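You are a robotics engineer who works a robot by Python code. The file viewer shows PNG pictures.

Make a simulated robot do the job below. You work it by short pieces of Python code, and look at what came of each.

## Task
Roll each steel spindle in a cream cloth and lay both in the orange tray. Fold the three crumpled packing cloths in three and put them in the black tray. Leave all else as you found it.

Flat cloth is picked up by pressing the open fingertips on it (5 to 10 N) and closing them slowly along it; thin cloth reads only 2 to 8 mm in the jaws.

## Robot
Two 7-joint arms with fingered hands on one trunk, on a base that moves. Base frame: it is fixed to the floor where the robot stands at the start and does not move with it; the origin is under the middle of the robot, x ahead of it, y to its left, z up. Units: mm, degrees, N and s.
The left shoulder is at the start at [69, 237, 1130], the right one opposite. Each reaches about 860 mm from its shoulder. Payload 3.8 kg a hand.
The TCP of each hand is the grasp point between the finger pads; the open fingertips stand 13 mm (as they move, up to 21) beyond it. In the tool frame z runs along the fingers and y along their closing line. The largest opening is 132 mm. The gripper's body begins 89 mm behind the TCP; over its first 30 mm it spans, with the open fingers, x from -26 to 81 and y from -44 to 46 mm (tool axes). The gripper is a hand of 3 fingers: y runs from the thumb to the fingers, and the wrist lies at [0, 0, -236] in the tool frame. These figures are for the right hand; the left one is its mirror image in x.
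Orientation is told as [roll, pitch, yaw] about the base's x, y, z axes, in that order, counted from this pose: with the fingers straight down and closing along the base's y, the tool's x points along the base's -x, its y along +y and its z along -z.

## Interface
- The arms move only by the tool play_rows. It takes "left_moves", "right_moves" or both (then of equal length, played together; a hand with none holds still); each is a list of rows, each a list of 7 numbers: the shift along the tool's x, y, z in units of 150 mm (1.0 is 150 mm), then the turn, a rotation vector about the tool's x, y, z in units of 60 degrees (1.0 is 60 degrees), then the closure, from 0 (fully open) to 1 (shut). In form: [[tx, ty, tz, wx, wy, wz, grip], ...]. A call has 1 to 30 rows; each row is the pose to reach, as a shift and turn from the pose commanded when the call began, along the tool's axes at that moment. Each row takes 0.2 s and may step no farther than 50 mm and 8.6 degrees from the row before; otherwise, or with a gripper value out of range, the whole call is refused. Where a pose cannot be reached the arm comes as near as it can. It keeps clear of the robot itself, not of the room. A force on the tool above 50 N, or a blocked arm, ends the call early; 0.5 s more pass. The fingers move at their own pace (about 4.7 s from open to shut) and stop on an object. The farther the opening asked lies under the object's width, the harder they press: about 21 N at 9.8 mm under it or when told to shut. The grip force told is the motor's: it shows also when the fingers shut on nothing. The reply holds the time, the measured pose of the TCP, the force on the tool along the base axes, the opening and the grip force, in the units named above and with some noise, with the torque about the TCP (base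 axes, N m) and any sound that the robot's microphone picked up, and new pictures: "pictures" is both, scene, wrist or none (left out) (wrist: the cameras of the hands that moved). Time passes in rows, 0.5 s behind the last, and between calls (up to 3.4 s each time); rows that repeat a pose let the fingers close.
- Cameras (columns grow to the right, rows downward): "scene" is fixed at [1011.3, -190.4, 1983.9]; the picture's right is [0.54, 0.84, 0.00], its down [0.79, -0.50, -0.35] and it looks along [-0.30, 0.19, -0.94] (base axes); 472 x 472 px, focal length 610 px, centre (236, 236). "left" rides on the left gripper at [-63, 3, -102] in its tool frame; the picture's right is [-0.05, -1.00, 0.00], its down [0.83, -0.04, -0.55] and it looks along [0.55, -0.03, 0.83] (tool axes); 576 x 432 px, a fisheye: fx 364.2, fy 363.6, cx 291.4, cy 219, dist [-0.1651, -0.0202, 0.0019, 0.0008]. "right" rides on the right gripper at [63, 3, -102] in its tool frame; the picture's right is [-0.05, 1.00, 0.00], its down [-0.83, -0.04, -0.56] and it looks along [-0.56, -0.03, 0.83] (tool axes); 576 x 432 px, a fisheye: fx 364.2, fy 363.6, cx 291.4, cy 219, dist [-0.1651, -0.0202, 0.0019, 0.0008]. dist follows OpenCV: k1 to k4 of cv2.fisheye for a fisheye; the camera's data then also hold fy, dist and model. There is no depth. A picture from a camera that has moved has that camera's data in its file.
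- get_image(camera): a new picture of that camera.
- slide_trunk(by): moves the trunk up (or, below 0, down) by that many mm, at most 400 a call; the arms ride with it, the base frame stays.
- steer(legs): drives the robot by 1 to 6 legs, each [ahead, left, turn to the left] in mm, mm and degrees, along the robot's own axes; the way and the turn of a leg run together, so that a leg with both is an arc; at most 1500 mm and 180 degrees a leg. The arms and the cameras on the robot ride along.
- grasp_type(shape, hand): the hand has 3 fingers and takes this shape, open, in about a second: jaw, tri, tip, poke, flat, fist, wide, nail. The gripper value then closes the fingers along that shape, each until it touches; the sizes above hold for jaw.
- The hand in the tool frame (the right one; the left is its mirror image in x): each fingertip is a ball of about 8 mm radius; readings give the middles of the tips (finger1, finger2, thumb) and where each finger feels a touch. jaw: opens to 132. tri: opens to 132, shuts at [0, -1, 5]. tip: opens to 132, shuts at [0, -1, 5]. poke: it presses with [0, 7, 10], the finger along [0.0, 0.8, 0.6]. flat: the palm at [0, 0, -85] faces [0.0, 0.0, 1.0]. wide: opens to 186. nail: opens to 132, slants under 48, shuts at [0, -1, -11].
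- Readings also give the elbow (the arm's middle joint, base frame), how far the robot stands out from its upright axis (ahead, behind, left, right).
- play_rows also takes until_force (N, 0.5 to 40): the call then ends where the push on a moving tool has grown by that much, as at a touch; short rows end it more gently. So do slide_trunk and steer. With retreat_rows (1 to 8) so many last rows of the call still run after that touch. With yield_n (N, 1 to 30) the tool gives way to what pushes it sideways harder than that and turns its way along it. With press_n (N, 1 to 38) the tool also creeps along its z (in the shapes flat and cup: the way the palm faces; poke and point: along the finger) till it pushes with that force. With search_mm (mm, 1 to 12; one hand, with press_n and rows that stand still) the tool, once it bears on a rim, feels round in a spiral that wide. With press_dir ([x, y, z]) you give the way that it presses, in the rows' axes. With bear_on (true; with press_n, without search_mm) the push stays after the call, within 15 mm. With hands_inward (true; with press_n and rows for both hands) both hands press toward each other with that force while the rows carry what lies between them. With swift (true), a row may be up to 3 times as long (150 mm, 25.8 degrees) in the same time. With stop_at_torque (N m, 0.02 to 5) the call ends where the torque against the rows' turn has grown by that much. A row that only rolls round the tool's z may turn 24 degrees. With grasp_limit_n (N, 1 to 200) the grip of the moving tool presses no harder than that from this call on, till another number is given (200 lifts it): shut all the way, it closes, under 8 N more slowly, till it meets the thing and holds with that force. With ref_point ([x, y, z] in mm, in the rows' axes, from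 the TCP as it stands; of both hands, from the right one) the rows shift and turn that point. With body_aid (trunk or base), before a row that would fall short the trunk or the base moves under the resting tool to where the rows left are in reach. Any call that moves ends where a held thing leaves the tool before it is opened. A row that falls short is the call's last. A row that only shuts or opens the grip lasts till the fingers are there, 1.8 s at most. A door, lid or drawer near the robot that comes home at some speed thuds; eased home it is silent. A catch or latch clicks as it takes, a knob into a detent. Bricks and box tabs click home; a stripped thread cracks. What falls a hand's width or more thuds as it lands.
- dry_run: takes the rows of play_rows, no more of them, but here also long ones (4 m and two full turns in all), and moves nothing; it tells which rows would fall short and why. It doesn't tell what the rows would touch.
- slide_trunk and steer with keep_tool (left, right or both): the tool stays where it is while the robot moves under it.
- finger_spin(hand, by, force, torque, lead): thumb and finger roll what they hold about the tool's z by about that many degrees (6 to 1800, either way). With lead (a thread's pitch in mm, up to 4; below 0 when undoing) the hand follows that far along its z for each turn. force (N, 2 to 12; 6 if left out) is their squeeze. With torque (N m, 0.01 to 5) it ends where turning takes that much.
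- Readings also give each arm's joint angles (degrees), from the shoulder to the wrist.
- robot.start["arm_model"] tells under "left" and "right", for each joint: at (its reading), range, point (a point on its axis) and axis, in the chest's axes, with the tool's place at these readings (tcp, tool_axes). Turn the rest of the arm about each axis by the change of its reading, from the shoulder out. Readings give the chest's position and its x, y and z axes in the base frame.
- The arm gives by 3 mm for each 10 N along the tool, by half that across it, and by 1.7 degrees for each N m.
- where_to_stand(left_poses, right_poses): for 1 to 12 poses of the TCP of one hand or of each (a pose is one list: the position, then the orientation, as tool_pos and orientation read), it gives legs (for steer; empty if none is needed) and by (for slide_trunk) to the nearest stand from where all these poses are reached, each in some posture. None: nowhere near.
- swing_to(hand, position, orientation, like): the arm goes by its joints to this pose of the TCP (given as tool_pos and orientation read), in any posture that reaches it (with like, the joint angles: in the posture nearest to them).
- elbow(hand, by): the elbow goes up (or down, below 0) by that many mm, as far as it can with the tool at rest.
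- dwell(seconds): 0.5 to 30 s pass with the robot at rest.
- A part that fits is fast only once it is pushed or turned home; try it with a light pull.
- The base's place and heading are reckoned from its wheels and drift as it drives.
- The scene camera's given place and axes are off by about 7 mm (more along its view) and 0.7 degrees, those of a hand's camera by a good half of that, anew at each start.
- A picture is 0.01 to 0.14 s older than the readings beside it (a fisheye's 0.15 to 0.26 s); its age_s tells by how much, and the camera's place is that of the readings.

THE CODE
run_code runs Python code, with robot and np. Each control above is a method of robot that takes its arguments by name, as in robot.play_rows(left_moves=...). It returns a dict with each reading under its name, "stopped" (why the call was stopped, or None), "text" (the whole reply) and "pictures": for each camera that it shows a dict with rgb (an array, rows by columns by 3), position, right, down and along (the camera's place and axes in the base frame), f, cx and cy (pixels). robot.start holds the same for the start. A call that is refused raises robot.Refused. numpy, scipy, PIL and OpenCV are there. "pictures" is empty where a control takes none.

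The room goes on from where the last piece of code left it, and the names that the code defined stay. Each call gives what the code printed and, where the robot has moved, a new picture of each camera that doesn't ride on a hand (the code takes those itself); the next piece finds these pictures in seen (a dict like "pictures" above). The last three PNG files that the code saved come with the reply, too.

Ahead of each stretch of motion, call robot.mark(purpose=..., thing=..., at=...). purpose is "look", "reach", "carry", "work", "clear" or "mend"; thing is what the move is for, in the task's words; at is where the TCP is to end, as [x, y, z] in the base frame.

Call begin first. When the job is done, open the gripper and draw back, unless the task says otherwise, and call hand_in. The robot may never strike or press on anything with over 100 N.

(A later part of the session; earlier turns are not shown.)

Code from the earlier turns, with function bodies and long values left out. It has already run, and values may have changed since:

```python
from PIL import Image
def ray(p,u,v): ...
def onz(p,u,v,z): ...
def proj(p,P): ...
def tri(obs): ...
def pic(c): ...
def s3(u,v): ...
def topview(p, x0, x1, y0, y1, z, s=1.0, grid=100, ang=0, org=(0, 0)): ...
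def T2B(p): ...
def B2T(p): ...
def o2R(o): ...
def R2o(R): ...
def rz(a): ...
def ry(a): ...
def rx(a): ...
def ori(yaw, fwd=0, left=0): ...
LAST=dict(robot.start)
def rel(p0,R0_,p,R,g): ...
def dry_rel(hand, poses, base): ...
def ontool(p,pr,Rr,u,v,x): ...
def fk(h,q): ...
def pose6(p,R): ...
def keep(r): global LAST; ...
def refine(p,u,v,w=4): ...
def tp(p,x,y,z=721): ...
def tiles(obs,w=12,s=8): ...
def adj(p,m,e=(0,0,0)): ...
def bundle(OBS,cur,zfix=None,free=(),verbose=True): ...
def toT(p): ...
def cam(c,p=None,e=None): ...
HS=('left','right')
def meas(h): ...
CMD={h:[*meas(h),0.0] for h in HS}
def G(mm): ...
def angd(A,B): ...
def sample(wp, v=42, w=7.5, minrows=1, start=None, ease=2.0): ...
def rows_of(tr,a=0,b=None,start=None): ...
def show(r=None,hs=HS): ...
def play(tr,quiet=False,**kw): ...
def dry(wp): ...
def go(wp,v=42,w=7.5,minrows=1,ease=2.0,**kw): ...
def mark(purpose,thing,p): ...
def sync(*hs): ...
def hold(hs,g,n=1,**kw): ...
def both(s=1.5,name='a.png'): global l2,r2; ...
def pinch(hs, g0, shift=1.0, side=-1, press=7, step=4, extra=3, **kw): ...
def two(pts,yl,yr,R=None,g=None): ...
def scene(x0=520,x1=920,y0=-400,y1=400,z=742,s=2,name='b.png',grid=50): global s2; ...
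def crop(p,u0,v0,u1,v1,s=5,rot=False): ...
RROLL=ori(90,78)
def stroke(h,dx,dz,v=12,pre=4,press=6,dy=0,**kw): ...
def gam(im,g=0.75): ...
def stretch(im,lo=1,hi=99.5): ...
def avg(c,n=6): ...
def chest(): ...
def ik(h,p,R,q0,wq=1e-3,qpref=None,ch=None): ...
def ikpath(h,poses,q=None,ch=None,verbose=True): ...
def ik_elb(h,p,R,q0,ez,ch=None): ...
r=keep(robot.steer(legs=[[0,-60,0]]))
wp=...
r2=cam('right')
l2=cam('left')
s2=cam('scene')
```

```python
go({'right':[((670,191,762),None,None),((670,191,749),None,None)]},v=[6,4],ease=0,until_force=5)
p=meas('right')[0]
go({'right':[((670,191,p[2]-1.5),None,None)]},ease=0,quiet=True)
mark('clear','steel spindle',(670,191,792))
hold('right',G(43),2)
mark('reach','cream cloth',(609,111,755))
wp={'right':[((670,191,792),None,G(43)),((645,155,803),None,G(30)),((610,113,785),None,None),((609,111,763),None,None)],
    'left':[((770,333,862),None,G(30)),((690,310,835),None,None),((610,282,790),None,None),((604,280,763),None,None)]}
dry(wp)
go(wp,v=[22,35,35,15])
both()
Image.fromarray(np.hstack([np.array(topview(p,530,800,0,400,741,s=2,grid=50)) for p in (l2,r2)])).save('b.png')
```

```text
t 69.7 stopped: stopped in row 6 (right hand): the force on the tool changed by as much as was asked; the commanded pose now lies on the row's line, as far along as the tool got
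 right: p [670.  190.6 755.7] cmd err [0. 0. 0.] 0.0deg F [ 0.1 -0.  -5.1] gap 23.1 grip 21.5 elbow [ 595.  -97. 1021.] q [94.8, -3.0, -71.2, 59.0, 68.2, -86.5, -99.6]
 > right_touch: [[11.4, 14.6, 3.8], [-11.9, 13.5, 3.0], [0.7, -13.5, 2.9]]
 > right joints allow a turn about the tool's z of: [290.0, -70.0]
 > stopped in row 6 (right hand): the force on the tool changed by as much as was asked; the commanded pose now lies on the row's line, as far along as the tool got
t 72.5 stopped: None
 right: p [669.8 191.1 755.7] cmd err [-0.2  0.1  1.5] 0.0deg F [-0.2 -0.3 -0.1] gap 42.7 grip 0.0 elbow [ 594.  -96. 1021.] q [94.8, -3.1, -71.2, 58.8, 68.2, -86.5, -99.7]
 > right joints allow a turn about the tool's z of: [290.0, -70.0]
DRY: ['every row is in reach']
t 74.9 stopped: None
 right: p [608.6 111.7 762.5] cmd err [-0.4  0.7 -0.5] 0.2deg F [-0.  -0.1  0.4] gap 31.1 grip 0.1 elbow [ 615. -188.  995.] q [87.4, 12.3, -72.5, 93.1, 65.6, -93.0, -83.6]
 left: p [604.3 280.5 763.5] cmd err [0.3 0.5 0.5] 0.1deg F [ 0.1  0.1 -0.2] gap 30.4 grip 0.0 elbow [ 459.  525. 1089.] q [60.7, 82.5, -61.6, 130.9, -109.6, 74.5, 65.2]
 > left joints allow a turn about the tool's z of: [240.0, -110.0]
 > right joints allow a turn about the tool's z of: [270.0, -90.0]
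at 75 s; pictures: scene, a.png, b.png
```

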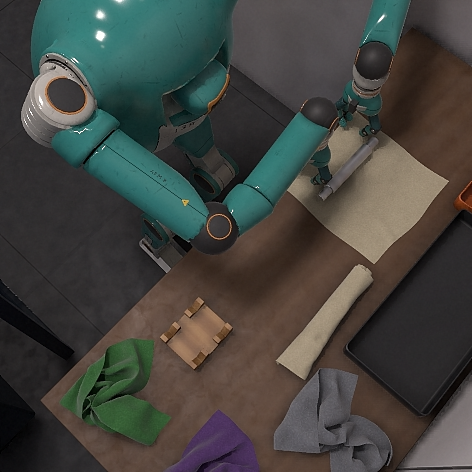

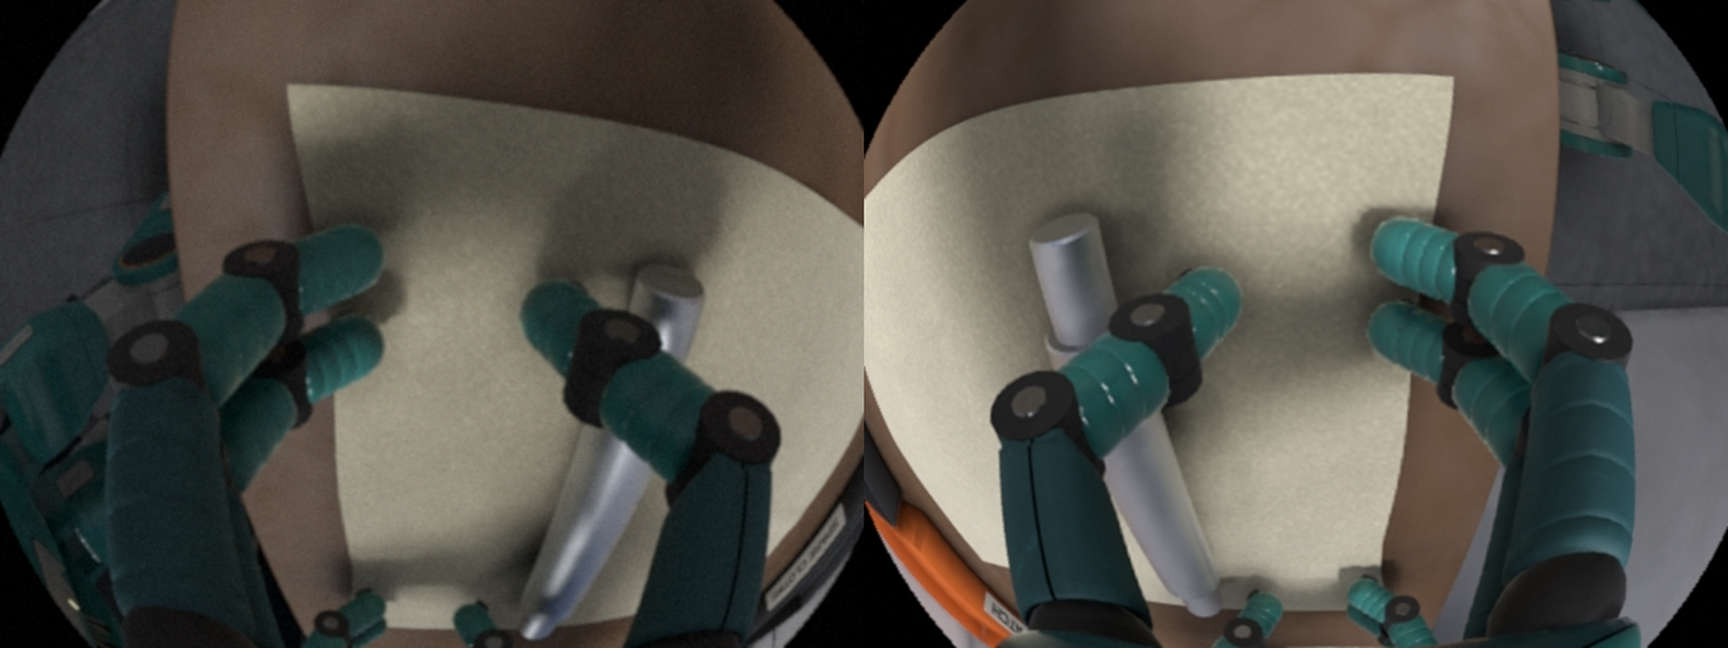

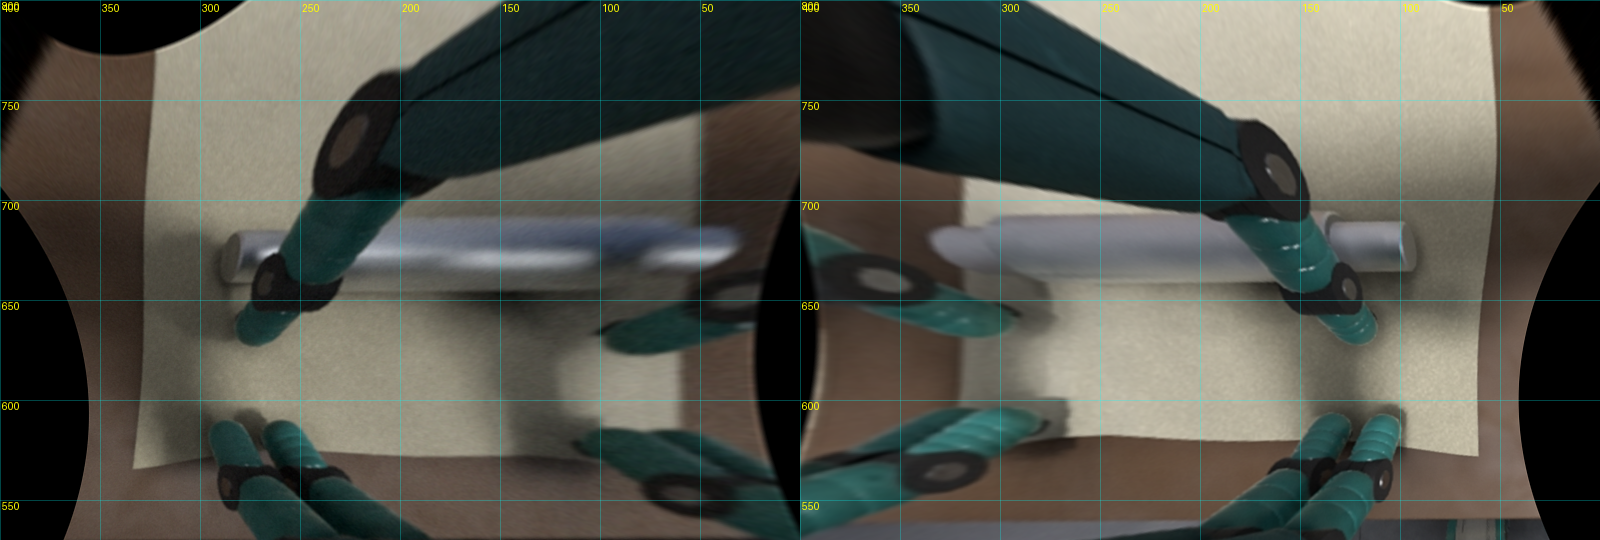

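```python
go({'right':[((608,111,756),None,None)],'left':[((603,280,754),None,None)]},v=8,ease=0,quiet=True)
hold(HS,None,4,press_n=7)
mark('work','cream cloth',(716,111,778))
pinch(HS,30,step=3.75)
def two(pts,yl,yr,R=None,g=None,dxl=-4,dzl=-1):
    return {'left':[((x+dxl,yl,z+dzl),R,g) for x,z in pts],'right':[((x,yr,z),R,g) for x,z in pts]}
go(two([(628,772),(646,792),(674,799),(700,792),(716,779)],280,111),v=10)
both()
a=crop(l2,170,260,400,432,4,True);b=crop(r2,200,260,430,432,4,True)
Image.fromarray(np.hstack([np.array(a),np.array(b)])).save('b.png')
```

```text
t 77.0 stopped: None
 left: p [602.1 280.2 752.4] cmd err [-0.9  0.2 -1.6] 0.2deg F [-1.2  0.3  5.9] gap 28.7 grip 1.7 elbow [ 459.  525. 1082.] q [59.6, 81.5, -62.2, 130.0, -111.0, 73.9, 65.1]
 right: p [606.8 111.8 754.6] cmd err [-1.2  0.8 -1.4] 0.1deg F [-0.8 -1.1  8.8] gap 29.7 grip 0.0 elbow [ 613. -188.  991.] q [86.7, 12.0, -73.2, 92.5, 65.0, -92.3, -83.9]
 > left joints allow a turn about the tool's z of: [240.0, -110.0]
 > right joints allow a turn about the tool's z of: [270.0, -90.0]
t 79.9 stopped: None
 left: p [617.3 279.7 750.6] cmd err [ 0.2 -0.3 -1.8] 0.2deg F [-1.8 -0.7  8.4] gap 5.6 grip 20.6 elbow [ 466.  520. 1077.] q [60.4, 80.0, -61.9, 127.1, -110.4, 74.3, 63.5]
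 right: p [621.5 113.1 752.2] cmd err [-0.3  1.2 -2.4] 0.5deg F [-2.   0.7  8.3] gap 1.8 grip 21.4 elbow [ 614. -188.  993.] q [87.0, 12.2, -72.8, 89.8, 65.1, -91.0, -86.6]
 > left joints allow a turn about the tool's z of: [240.0, -110.0]
 > right joints allow a turn about the tool's z of: [280.0, -90.0]
t 81.5 stopped: stopped in row 7 (right hand): the held thing left the tool; the commanded pose is now the measured one
 left: p [646.9 280.1 789.6] cmd err [0. 0. 0.] 0.0deg F [ 0.1 -0.3 -0.2] gap 2.1 grip 21.2 elbow [ 477.  517. 1092.] q [65.4, 80.3, -58.6, 124.3, -103.4, 78.6, 60.1]
 right: p [651.5 109.5 790.3] cmd err [0. 0. 0.] 0.0deg F [-0.  -0.1 -0.2] gap 0.0 grip 20.8 elbow [ 625. -189. 1017.] q [90.9, 13.6, -69.1, 87.6, 69.0, -93.8, -89.9]
 > left joints allow a turn about the tool's z of: [230.0, -110.0]
 > right joints allow a turn about the tool's z of: [270.0, -80.0]
 > stopped in row 7 (right hand): the held thing left the tool; the commanded pose is now the measured one
at 82 s; pictures: scene, a.png, b.png
```

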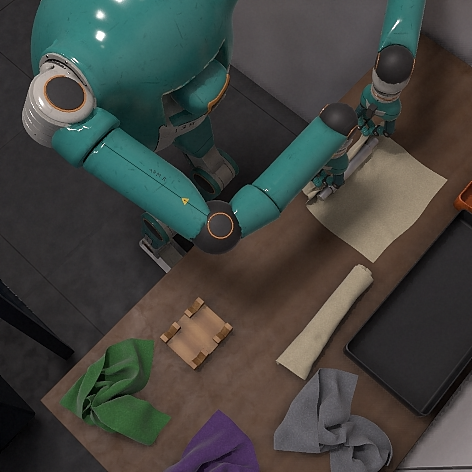

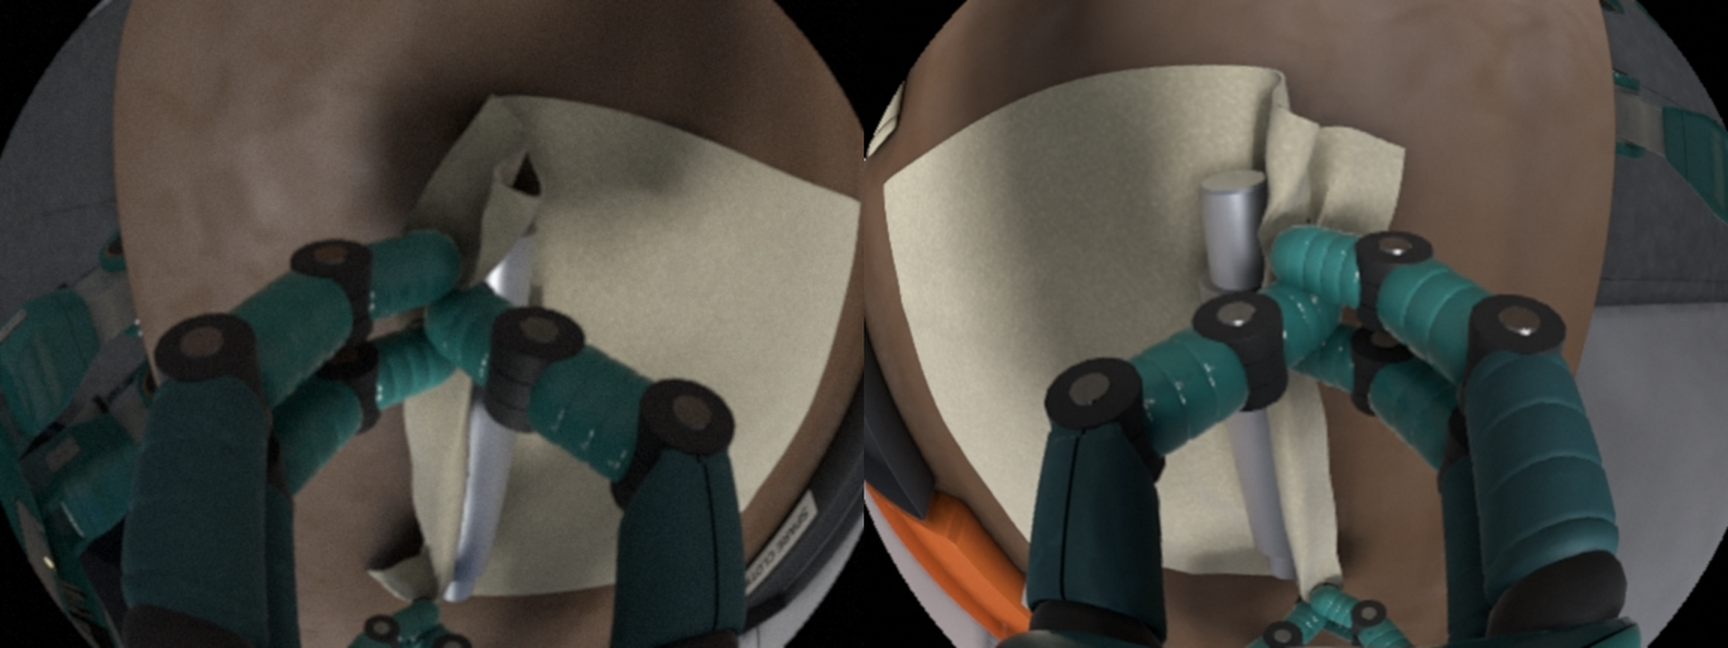

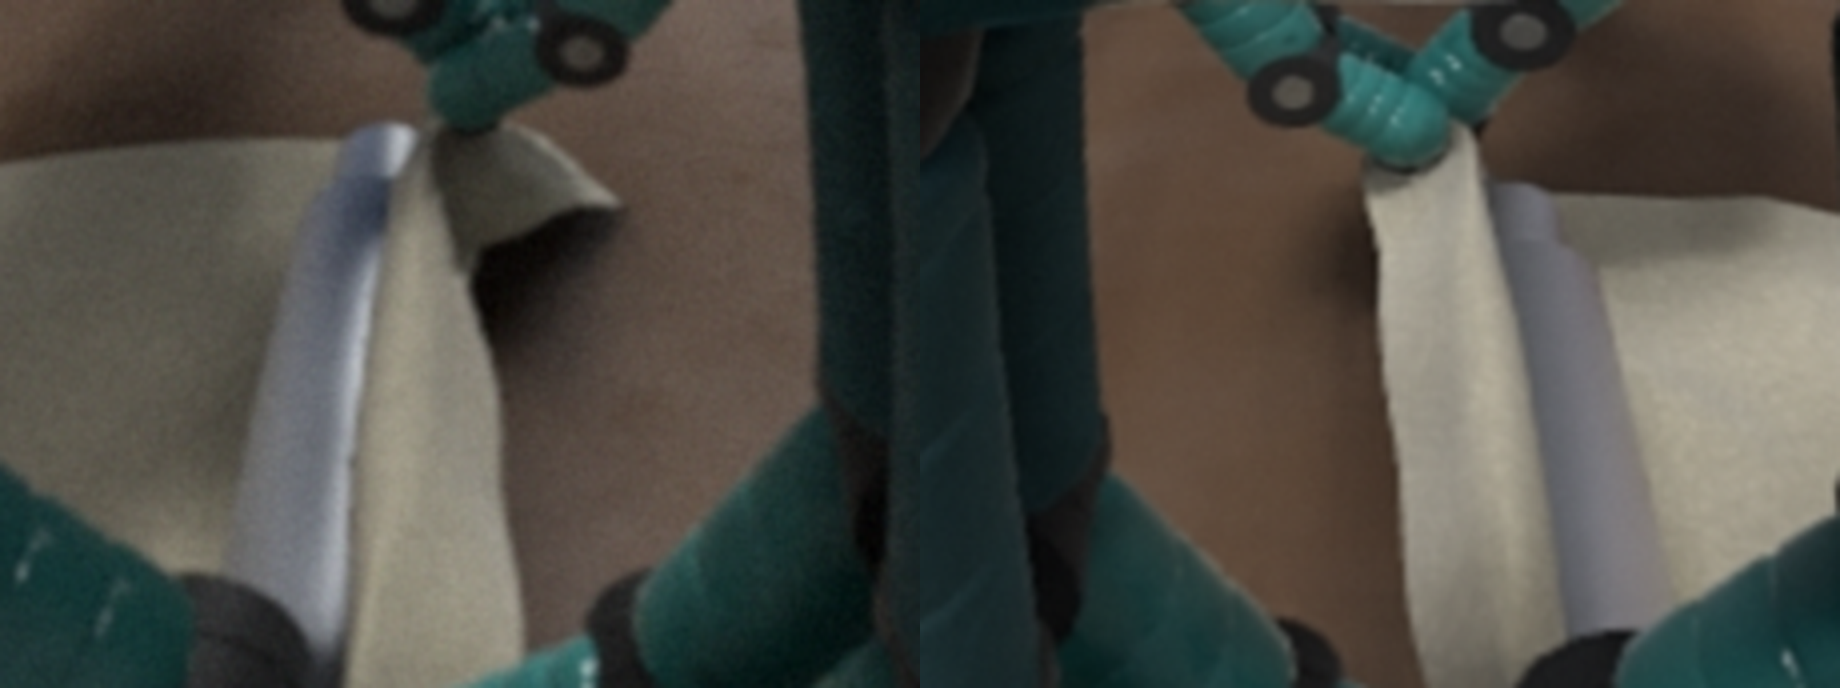

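```python
l2=avg('left');r2=avg('right');s2=avg('scene')
stretch(crop(r2,170,10,430,230,5)).save('a.png')
Image.fromarray(np.hstack([np.array(stretch(topview(p,580,740,20,340,750,s=2.6,grid=20))) for p in (l2,r2)])).save('b.png')
stretch(crop(s2,280,120,400,230,9)).save('c.png')
print(LAST['left_fingertips'],LAST['right_fingertips'])
```

```text
[[-12.1, 6.8, 3.7], [12.6, 5.4, 3.4], [-0.5, -3.6, 1.8]] [[11.9, -0.7, 1.5], [-11.9, -1.3, 2.5], [0.6, -0.3, 1.0]]
at 85 s; pictures: a.png, b.png, c.png
```

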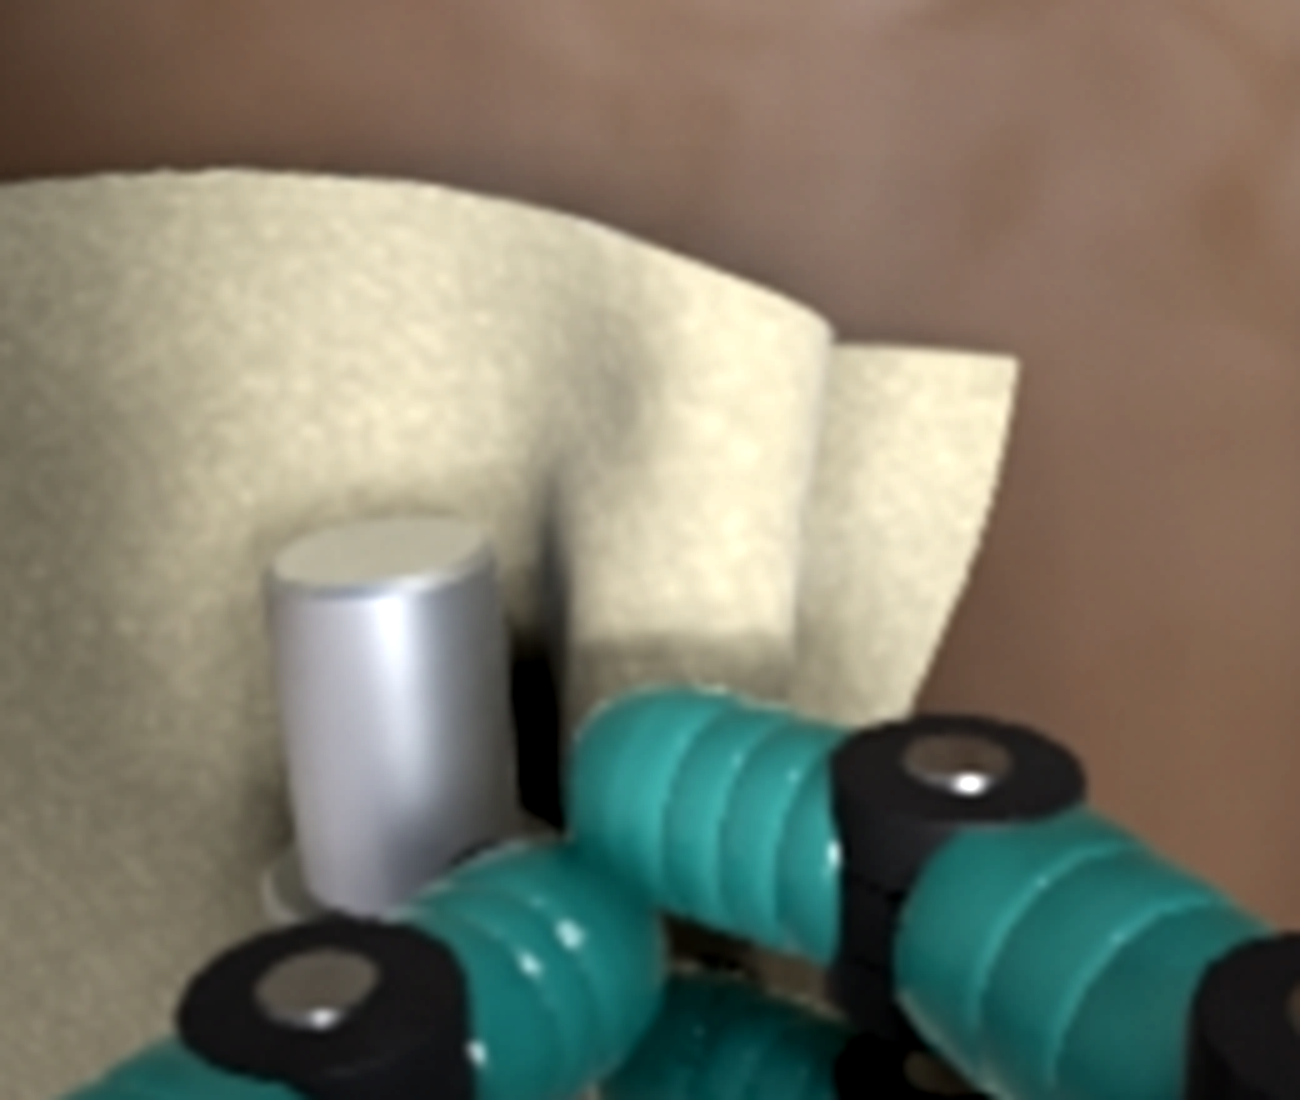

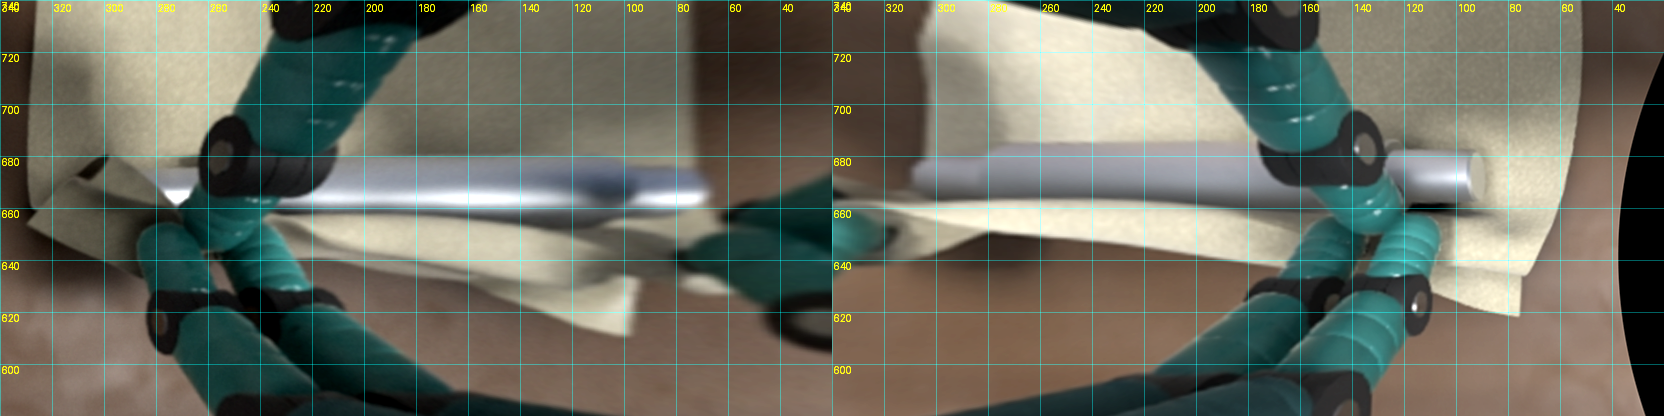

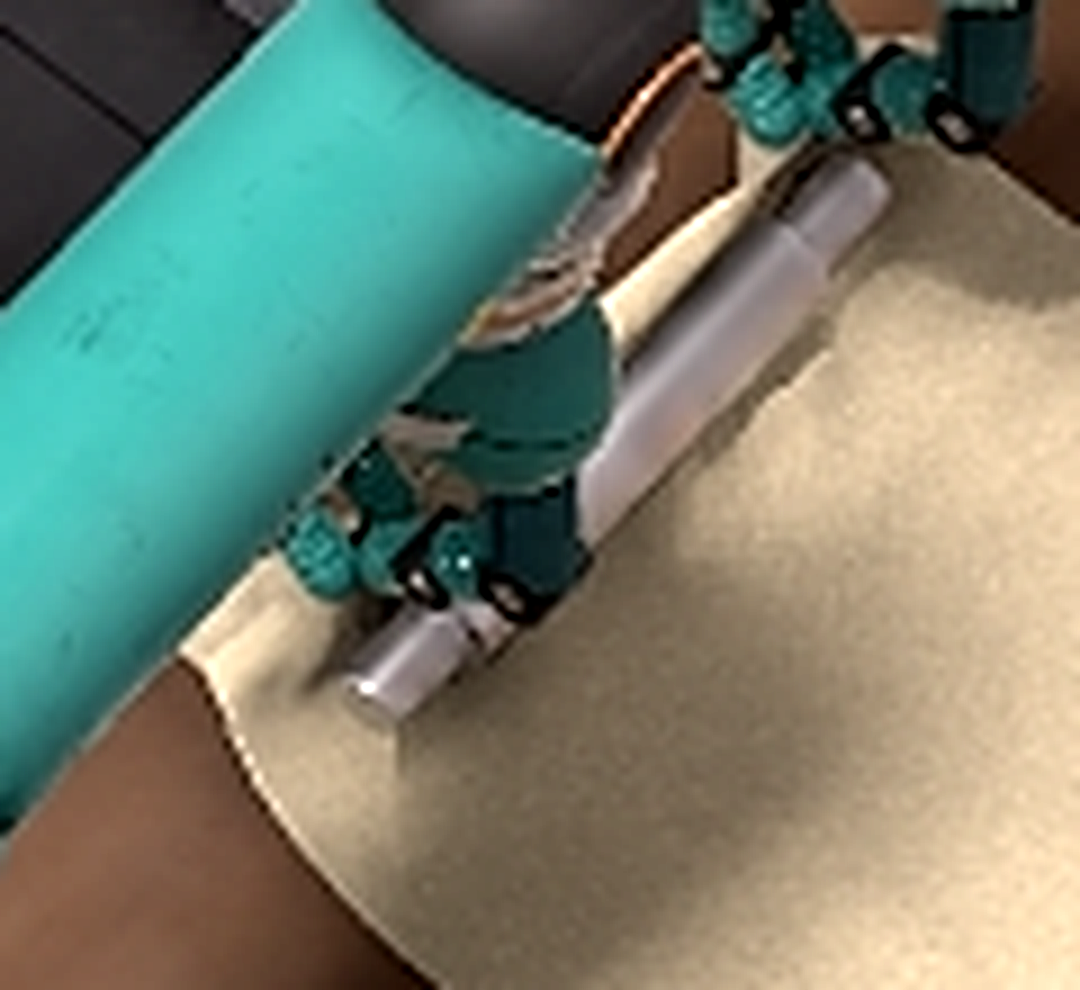

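```python
mark('mend','cream cloth',(630,107,753))
go({'right':[((640,108,790),None,G(42)),((631,107,784),None,None),((622,107,773),None,None),((614,107,763),None,None),((608,107,756),None,None)]},v=[2.5,5,7,7,7],ease=0)
both()
a=crop(l2,170,260,400,432,4,True);b=crop(r2,190,40,420,212,4)
Image.fromarray(np.hstack([np.array(a),np.array(b)])).save('b.png')
```

```text
t 88.3 stopped: None
 right: p [607.9 106.9 755.5] cmd err [-0.1 -0.1 -0.5] 0.1deg F [ 0.2 -0.1  0. ] gap 42.0 grip 0.2 elbow [ 614. -192.  991.] q [86.5, 12.8, -73.0, 93.6, 64.9, -92.6, -83.7]
 > right joints allow a turn about the tool's z of: [270.0, -90.0]
at 88 s; pictures: scene, a.png, b.png
```

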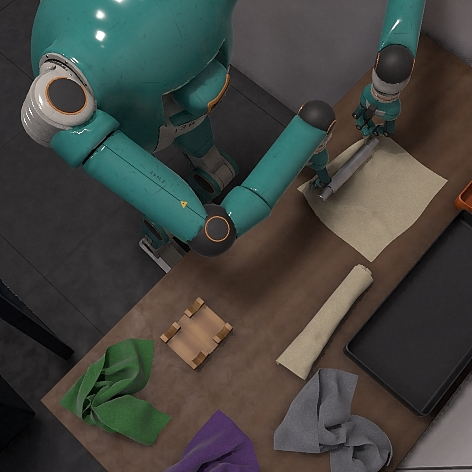

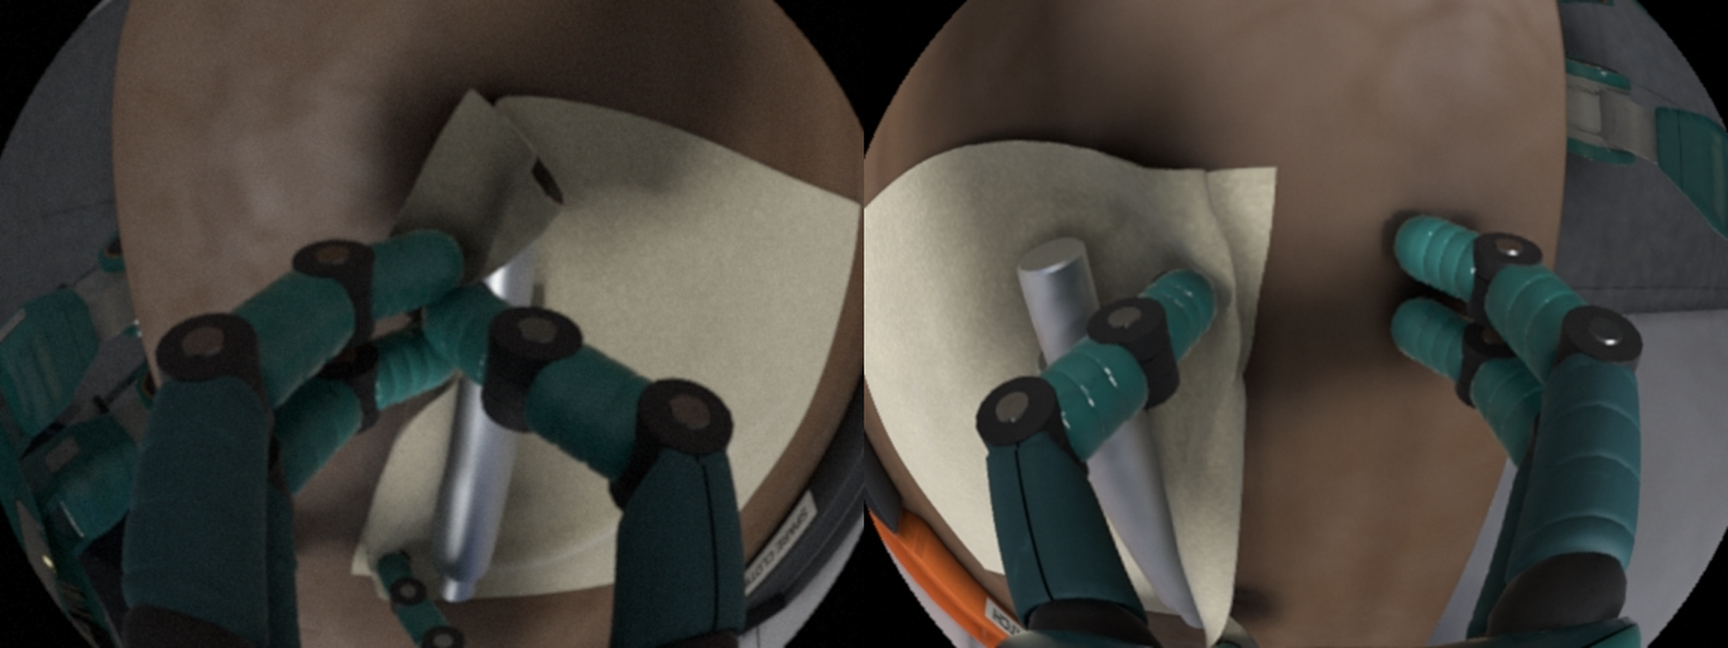

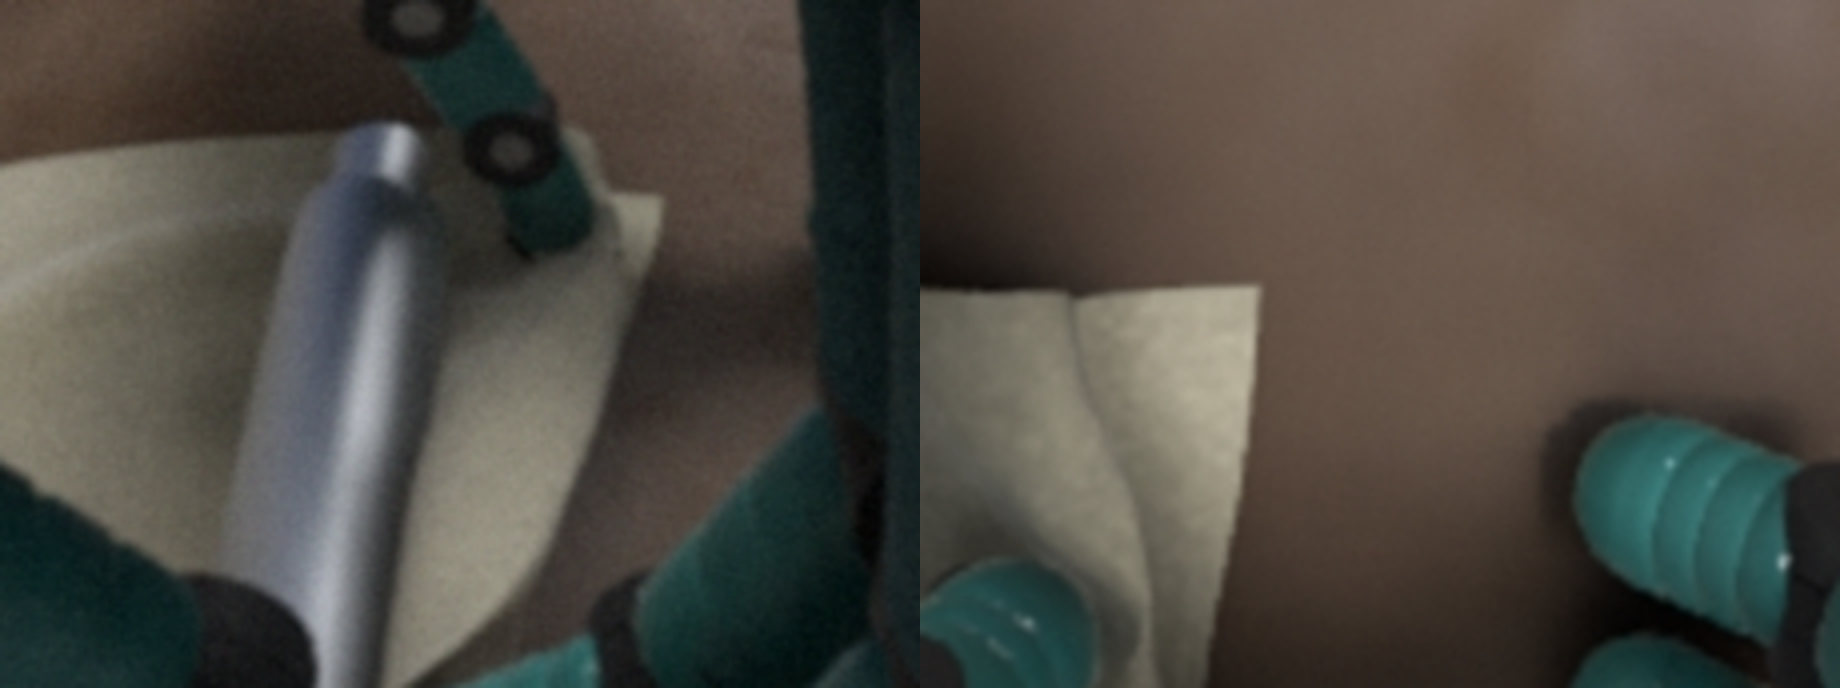

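```python
go({'right':[((626.5,107,761),ori(90,15),G(26))]},v=4,minrows=5)
both()
a=crop(l2,170,260,400,432,4,True);b=crop(r2,190,60,420,232,4)
Image.fromarray(np.hstack([np.array(stretch(a)),np.array(stretch(b))])).save('b.png')
```

```text
t 93.4 stopped: None
 right: p [626.1 107.3 760.5] cmd err [-0.4  0.3 -0.5] 0.2deg F [-0.4 -0.1 -0.6] gap 26.2 grip 0.1 elbow [ 618. -187. 1001.] q [88.9, 12.6, -78.8, 100.0, 52.1, -93.9, -75.1]
 > right joints allow a turn about the tool's z of: [280.0, -110.0]
at 93 s; pictures: scene, a.png, b.png
```

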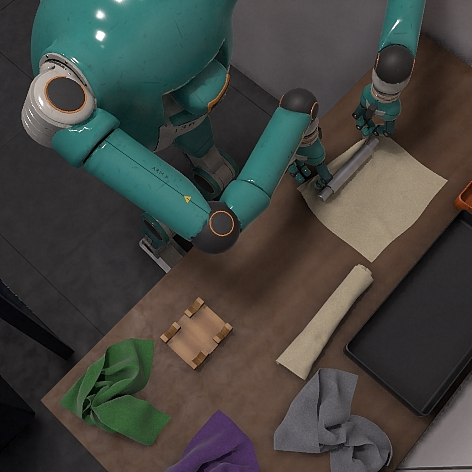

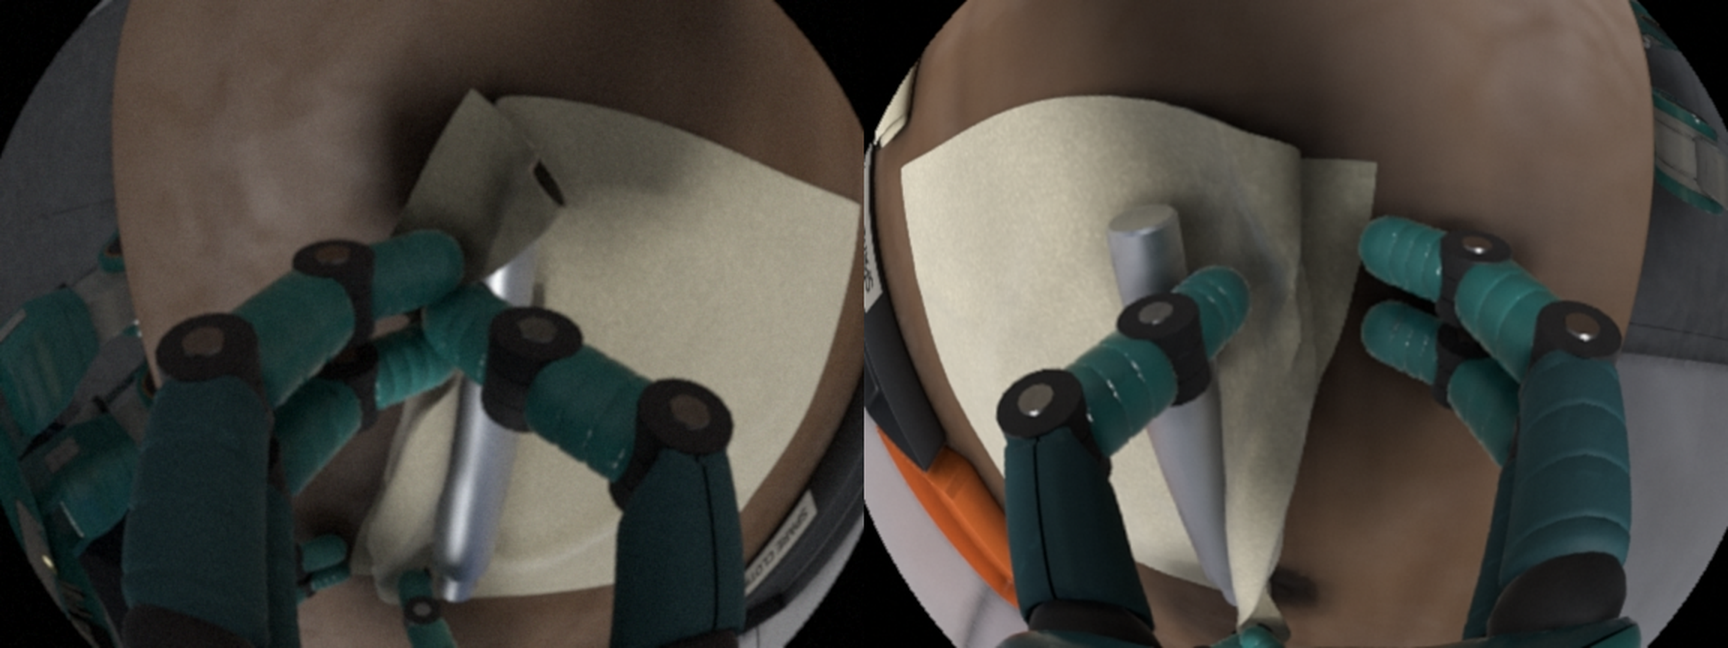

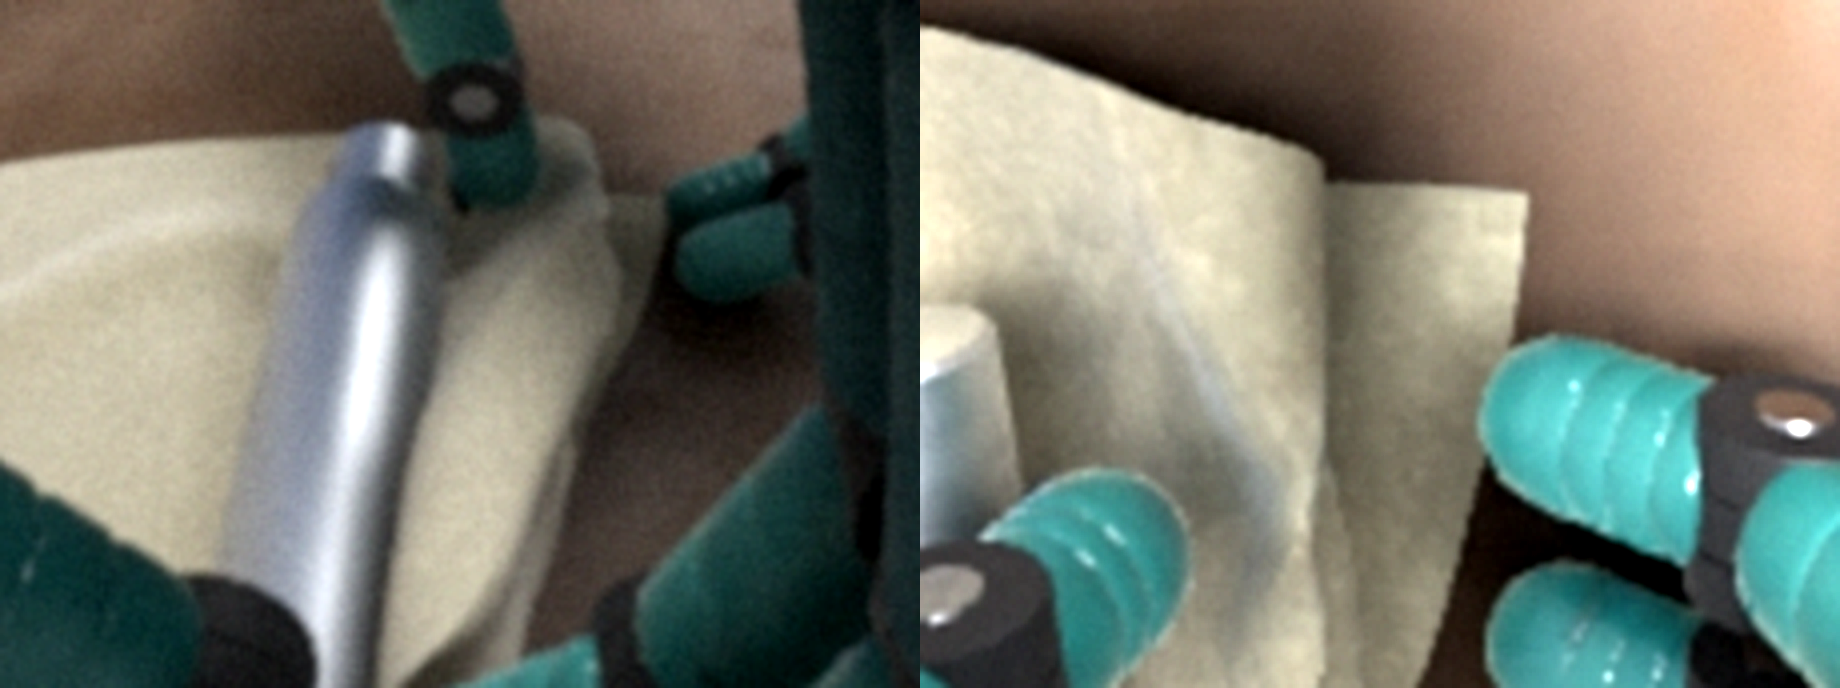

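```python
sync('right');R=ori(90,15);l=[((626.3,107,760),R,G(26))]*2
for g in np.linspace(26,0,8)[1:]:
    l.append((np.array([648-(g/2+8)*.966-1.3,107,754.6+(g/2+8)*.259]),R,G(g)))
l+=[(l[-1][0]+[3,0,-.5],R,1.0),(l[-1][0]+[5,0,-1],R,1.0),(l[-1][0]+[5,0,-1],R,1.0)]
play({'right':l},press_n=4,press_dir=[float(x) for x in R.T@np.array([0,0,-1.])]);sync('right')
print(LAST['right_fingertips'])
both()
a=crop(l2,170,260,400,432,4,True);b=crop(r2,190,60,420,232,4)
Image.fromarray(np.hstack([np.array(stretch(a)),np.array(stretch(b))])).save('b.png')
```

```text
t 99.7 stopped: None
 right: p [643.3 107.3 752.7] cmd err [-0.6  0.3 -3. ] 0.3deg F [-1.7 -0.3  5.2] gap 5.9 grip 21.5 elbow [ 619. -190. 1000.] q [88.8, 13.1, -78.8, 96.8, 52.0, -91.5, -78.0]
 > right joints allow a turn about the tool's z of: [230.0, -110.0]
[[12.2, 4.9, 3.6], [-11.3, 5.9, 3.1], [0.6, -5.6, 1.3]]
at 100 s; pictures: scene, a.png, b.png
```

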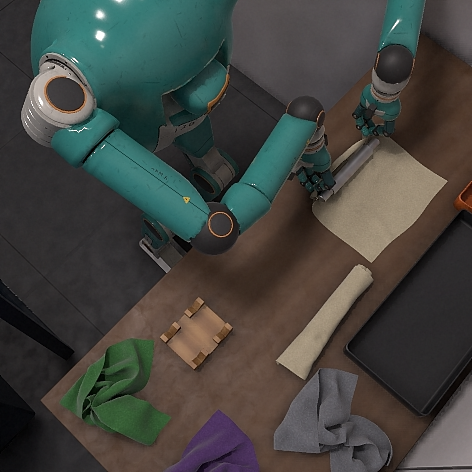

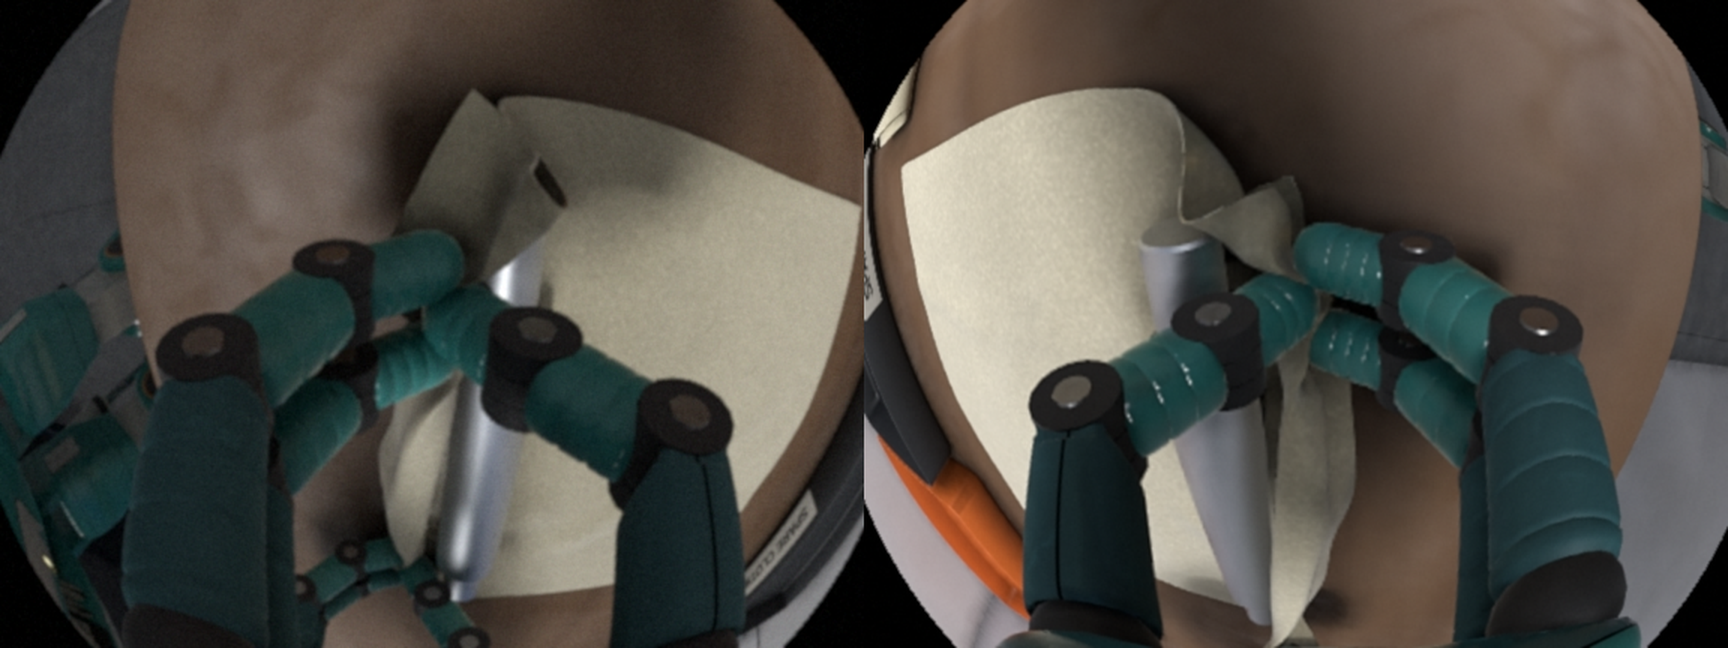

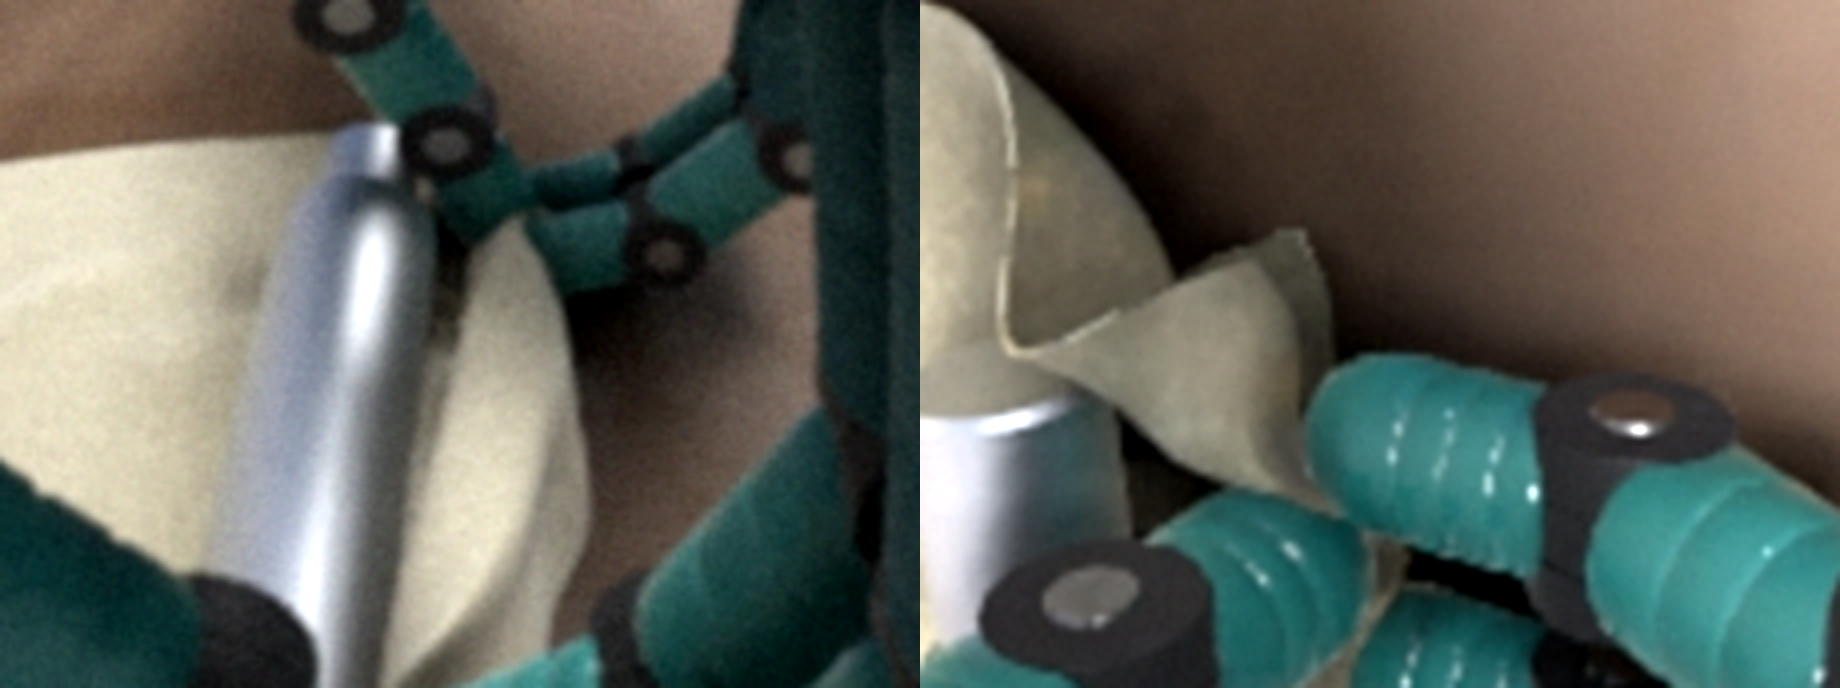

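```python
sync()
mark('work','cream cloth',(728,109,777))
go({'right':[((644,108,770),ori(90,12),None),((655,109,787),ori(90,8),None),((680,110,796),ori(90,2),None),((707,110,790),ori(90,0),None),((728,110,776),None,None)],
    'left':[((647,280,789),None,None),((654,280,791),None,None),((679,280,796),None,None),((706,280,789),None,None),((727,280,775),None,None)]},v=9)
both()
a=crop(l2,170,260,400,432,4,True);b=crop(r2,200,260,430,432,4,True)
Image.fromarray(np.hstack([np.array(a),np.array(b)])).save('b.png')
Image.fromarray(np.hstack([np.array(topview(p,620,880,0,400,750,s=2,grid=50)) for p in (l2,r2)])).save('c.png')
```

```text
t 103.5 stopped: None
 right: p [729.3 108.4 773.9] cmd err [ 1.3 -1.6 -2.1] 0.4deg F [-0.1 -0.6 -0.3] gap 4.9 grip 21.0 elbow [ 625. -171. 1026.] q [93.1, 11.0, -68.3, 68.1, 69.7, -89.1, -105.0]
 left: p [727.1 280.5 775. ] cmd err [ 0.1  0.5 -0. ] 0.1deg F [ 0.1 -0.   0. ] gap 2.1 grip 21.3 elbow [ 516.  486. 1065.] q [70.0, 70.5, -59.2, 105.7, -103.1, 80.7, 50.2]
 > left joints allow a turn about the tool's z of: [220.0, -120.0]
 > right joints allow a turn about the tool's z of: [310.0, -70.0]
at 103 s; pictures: scene, a.png, b.png, c.png
```

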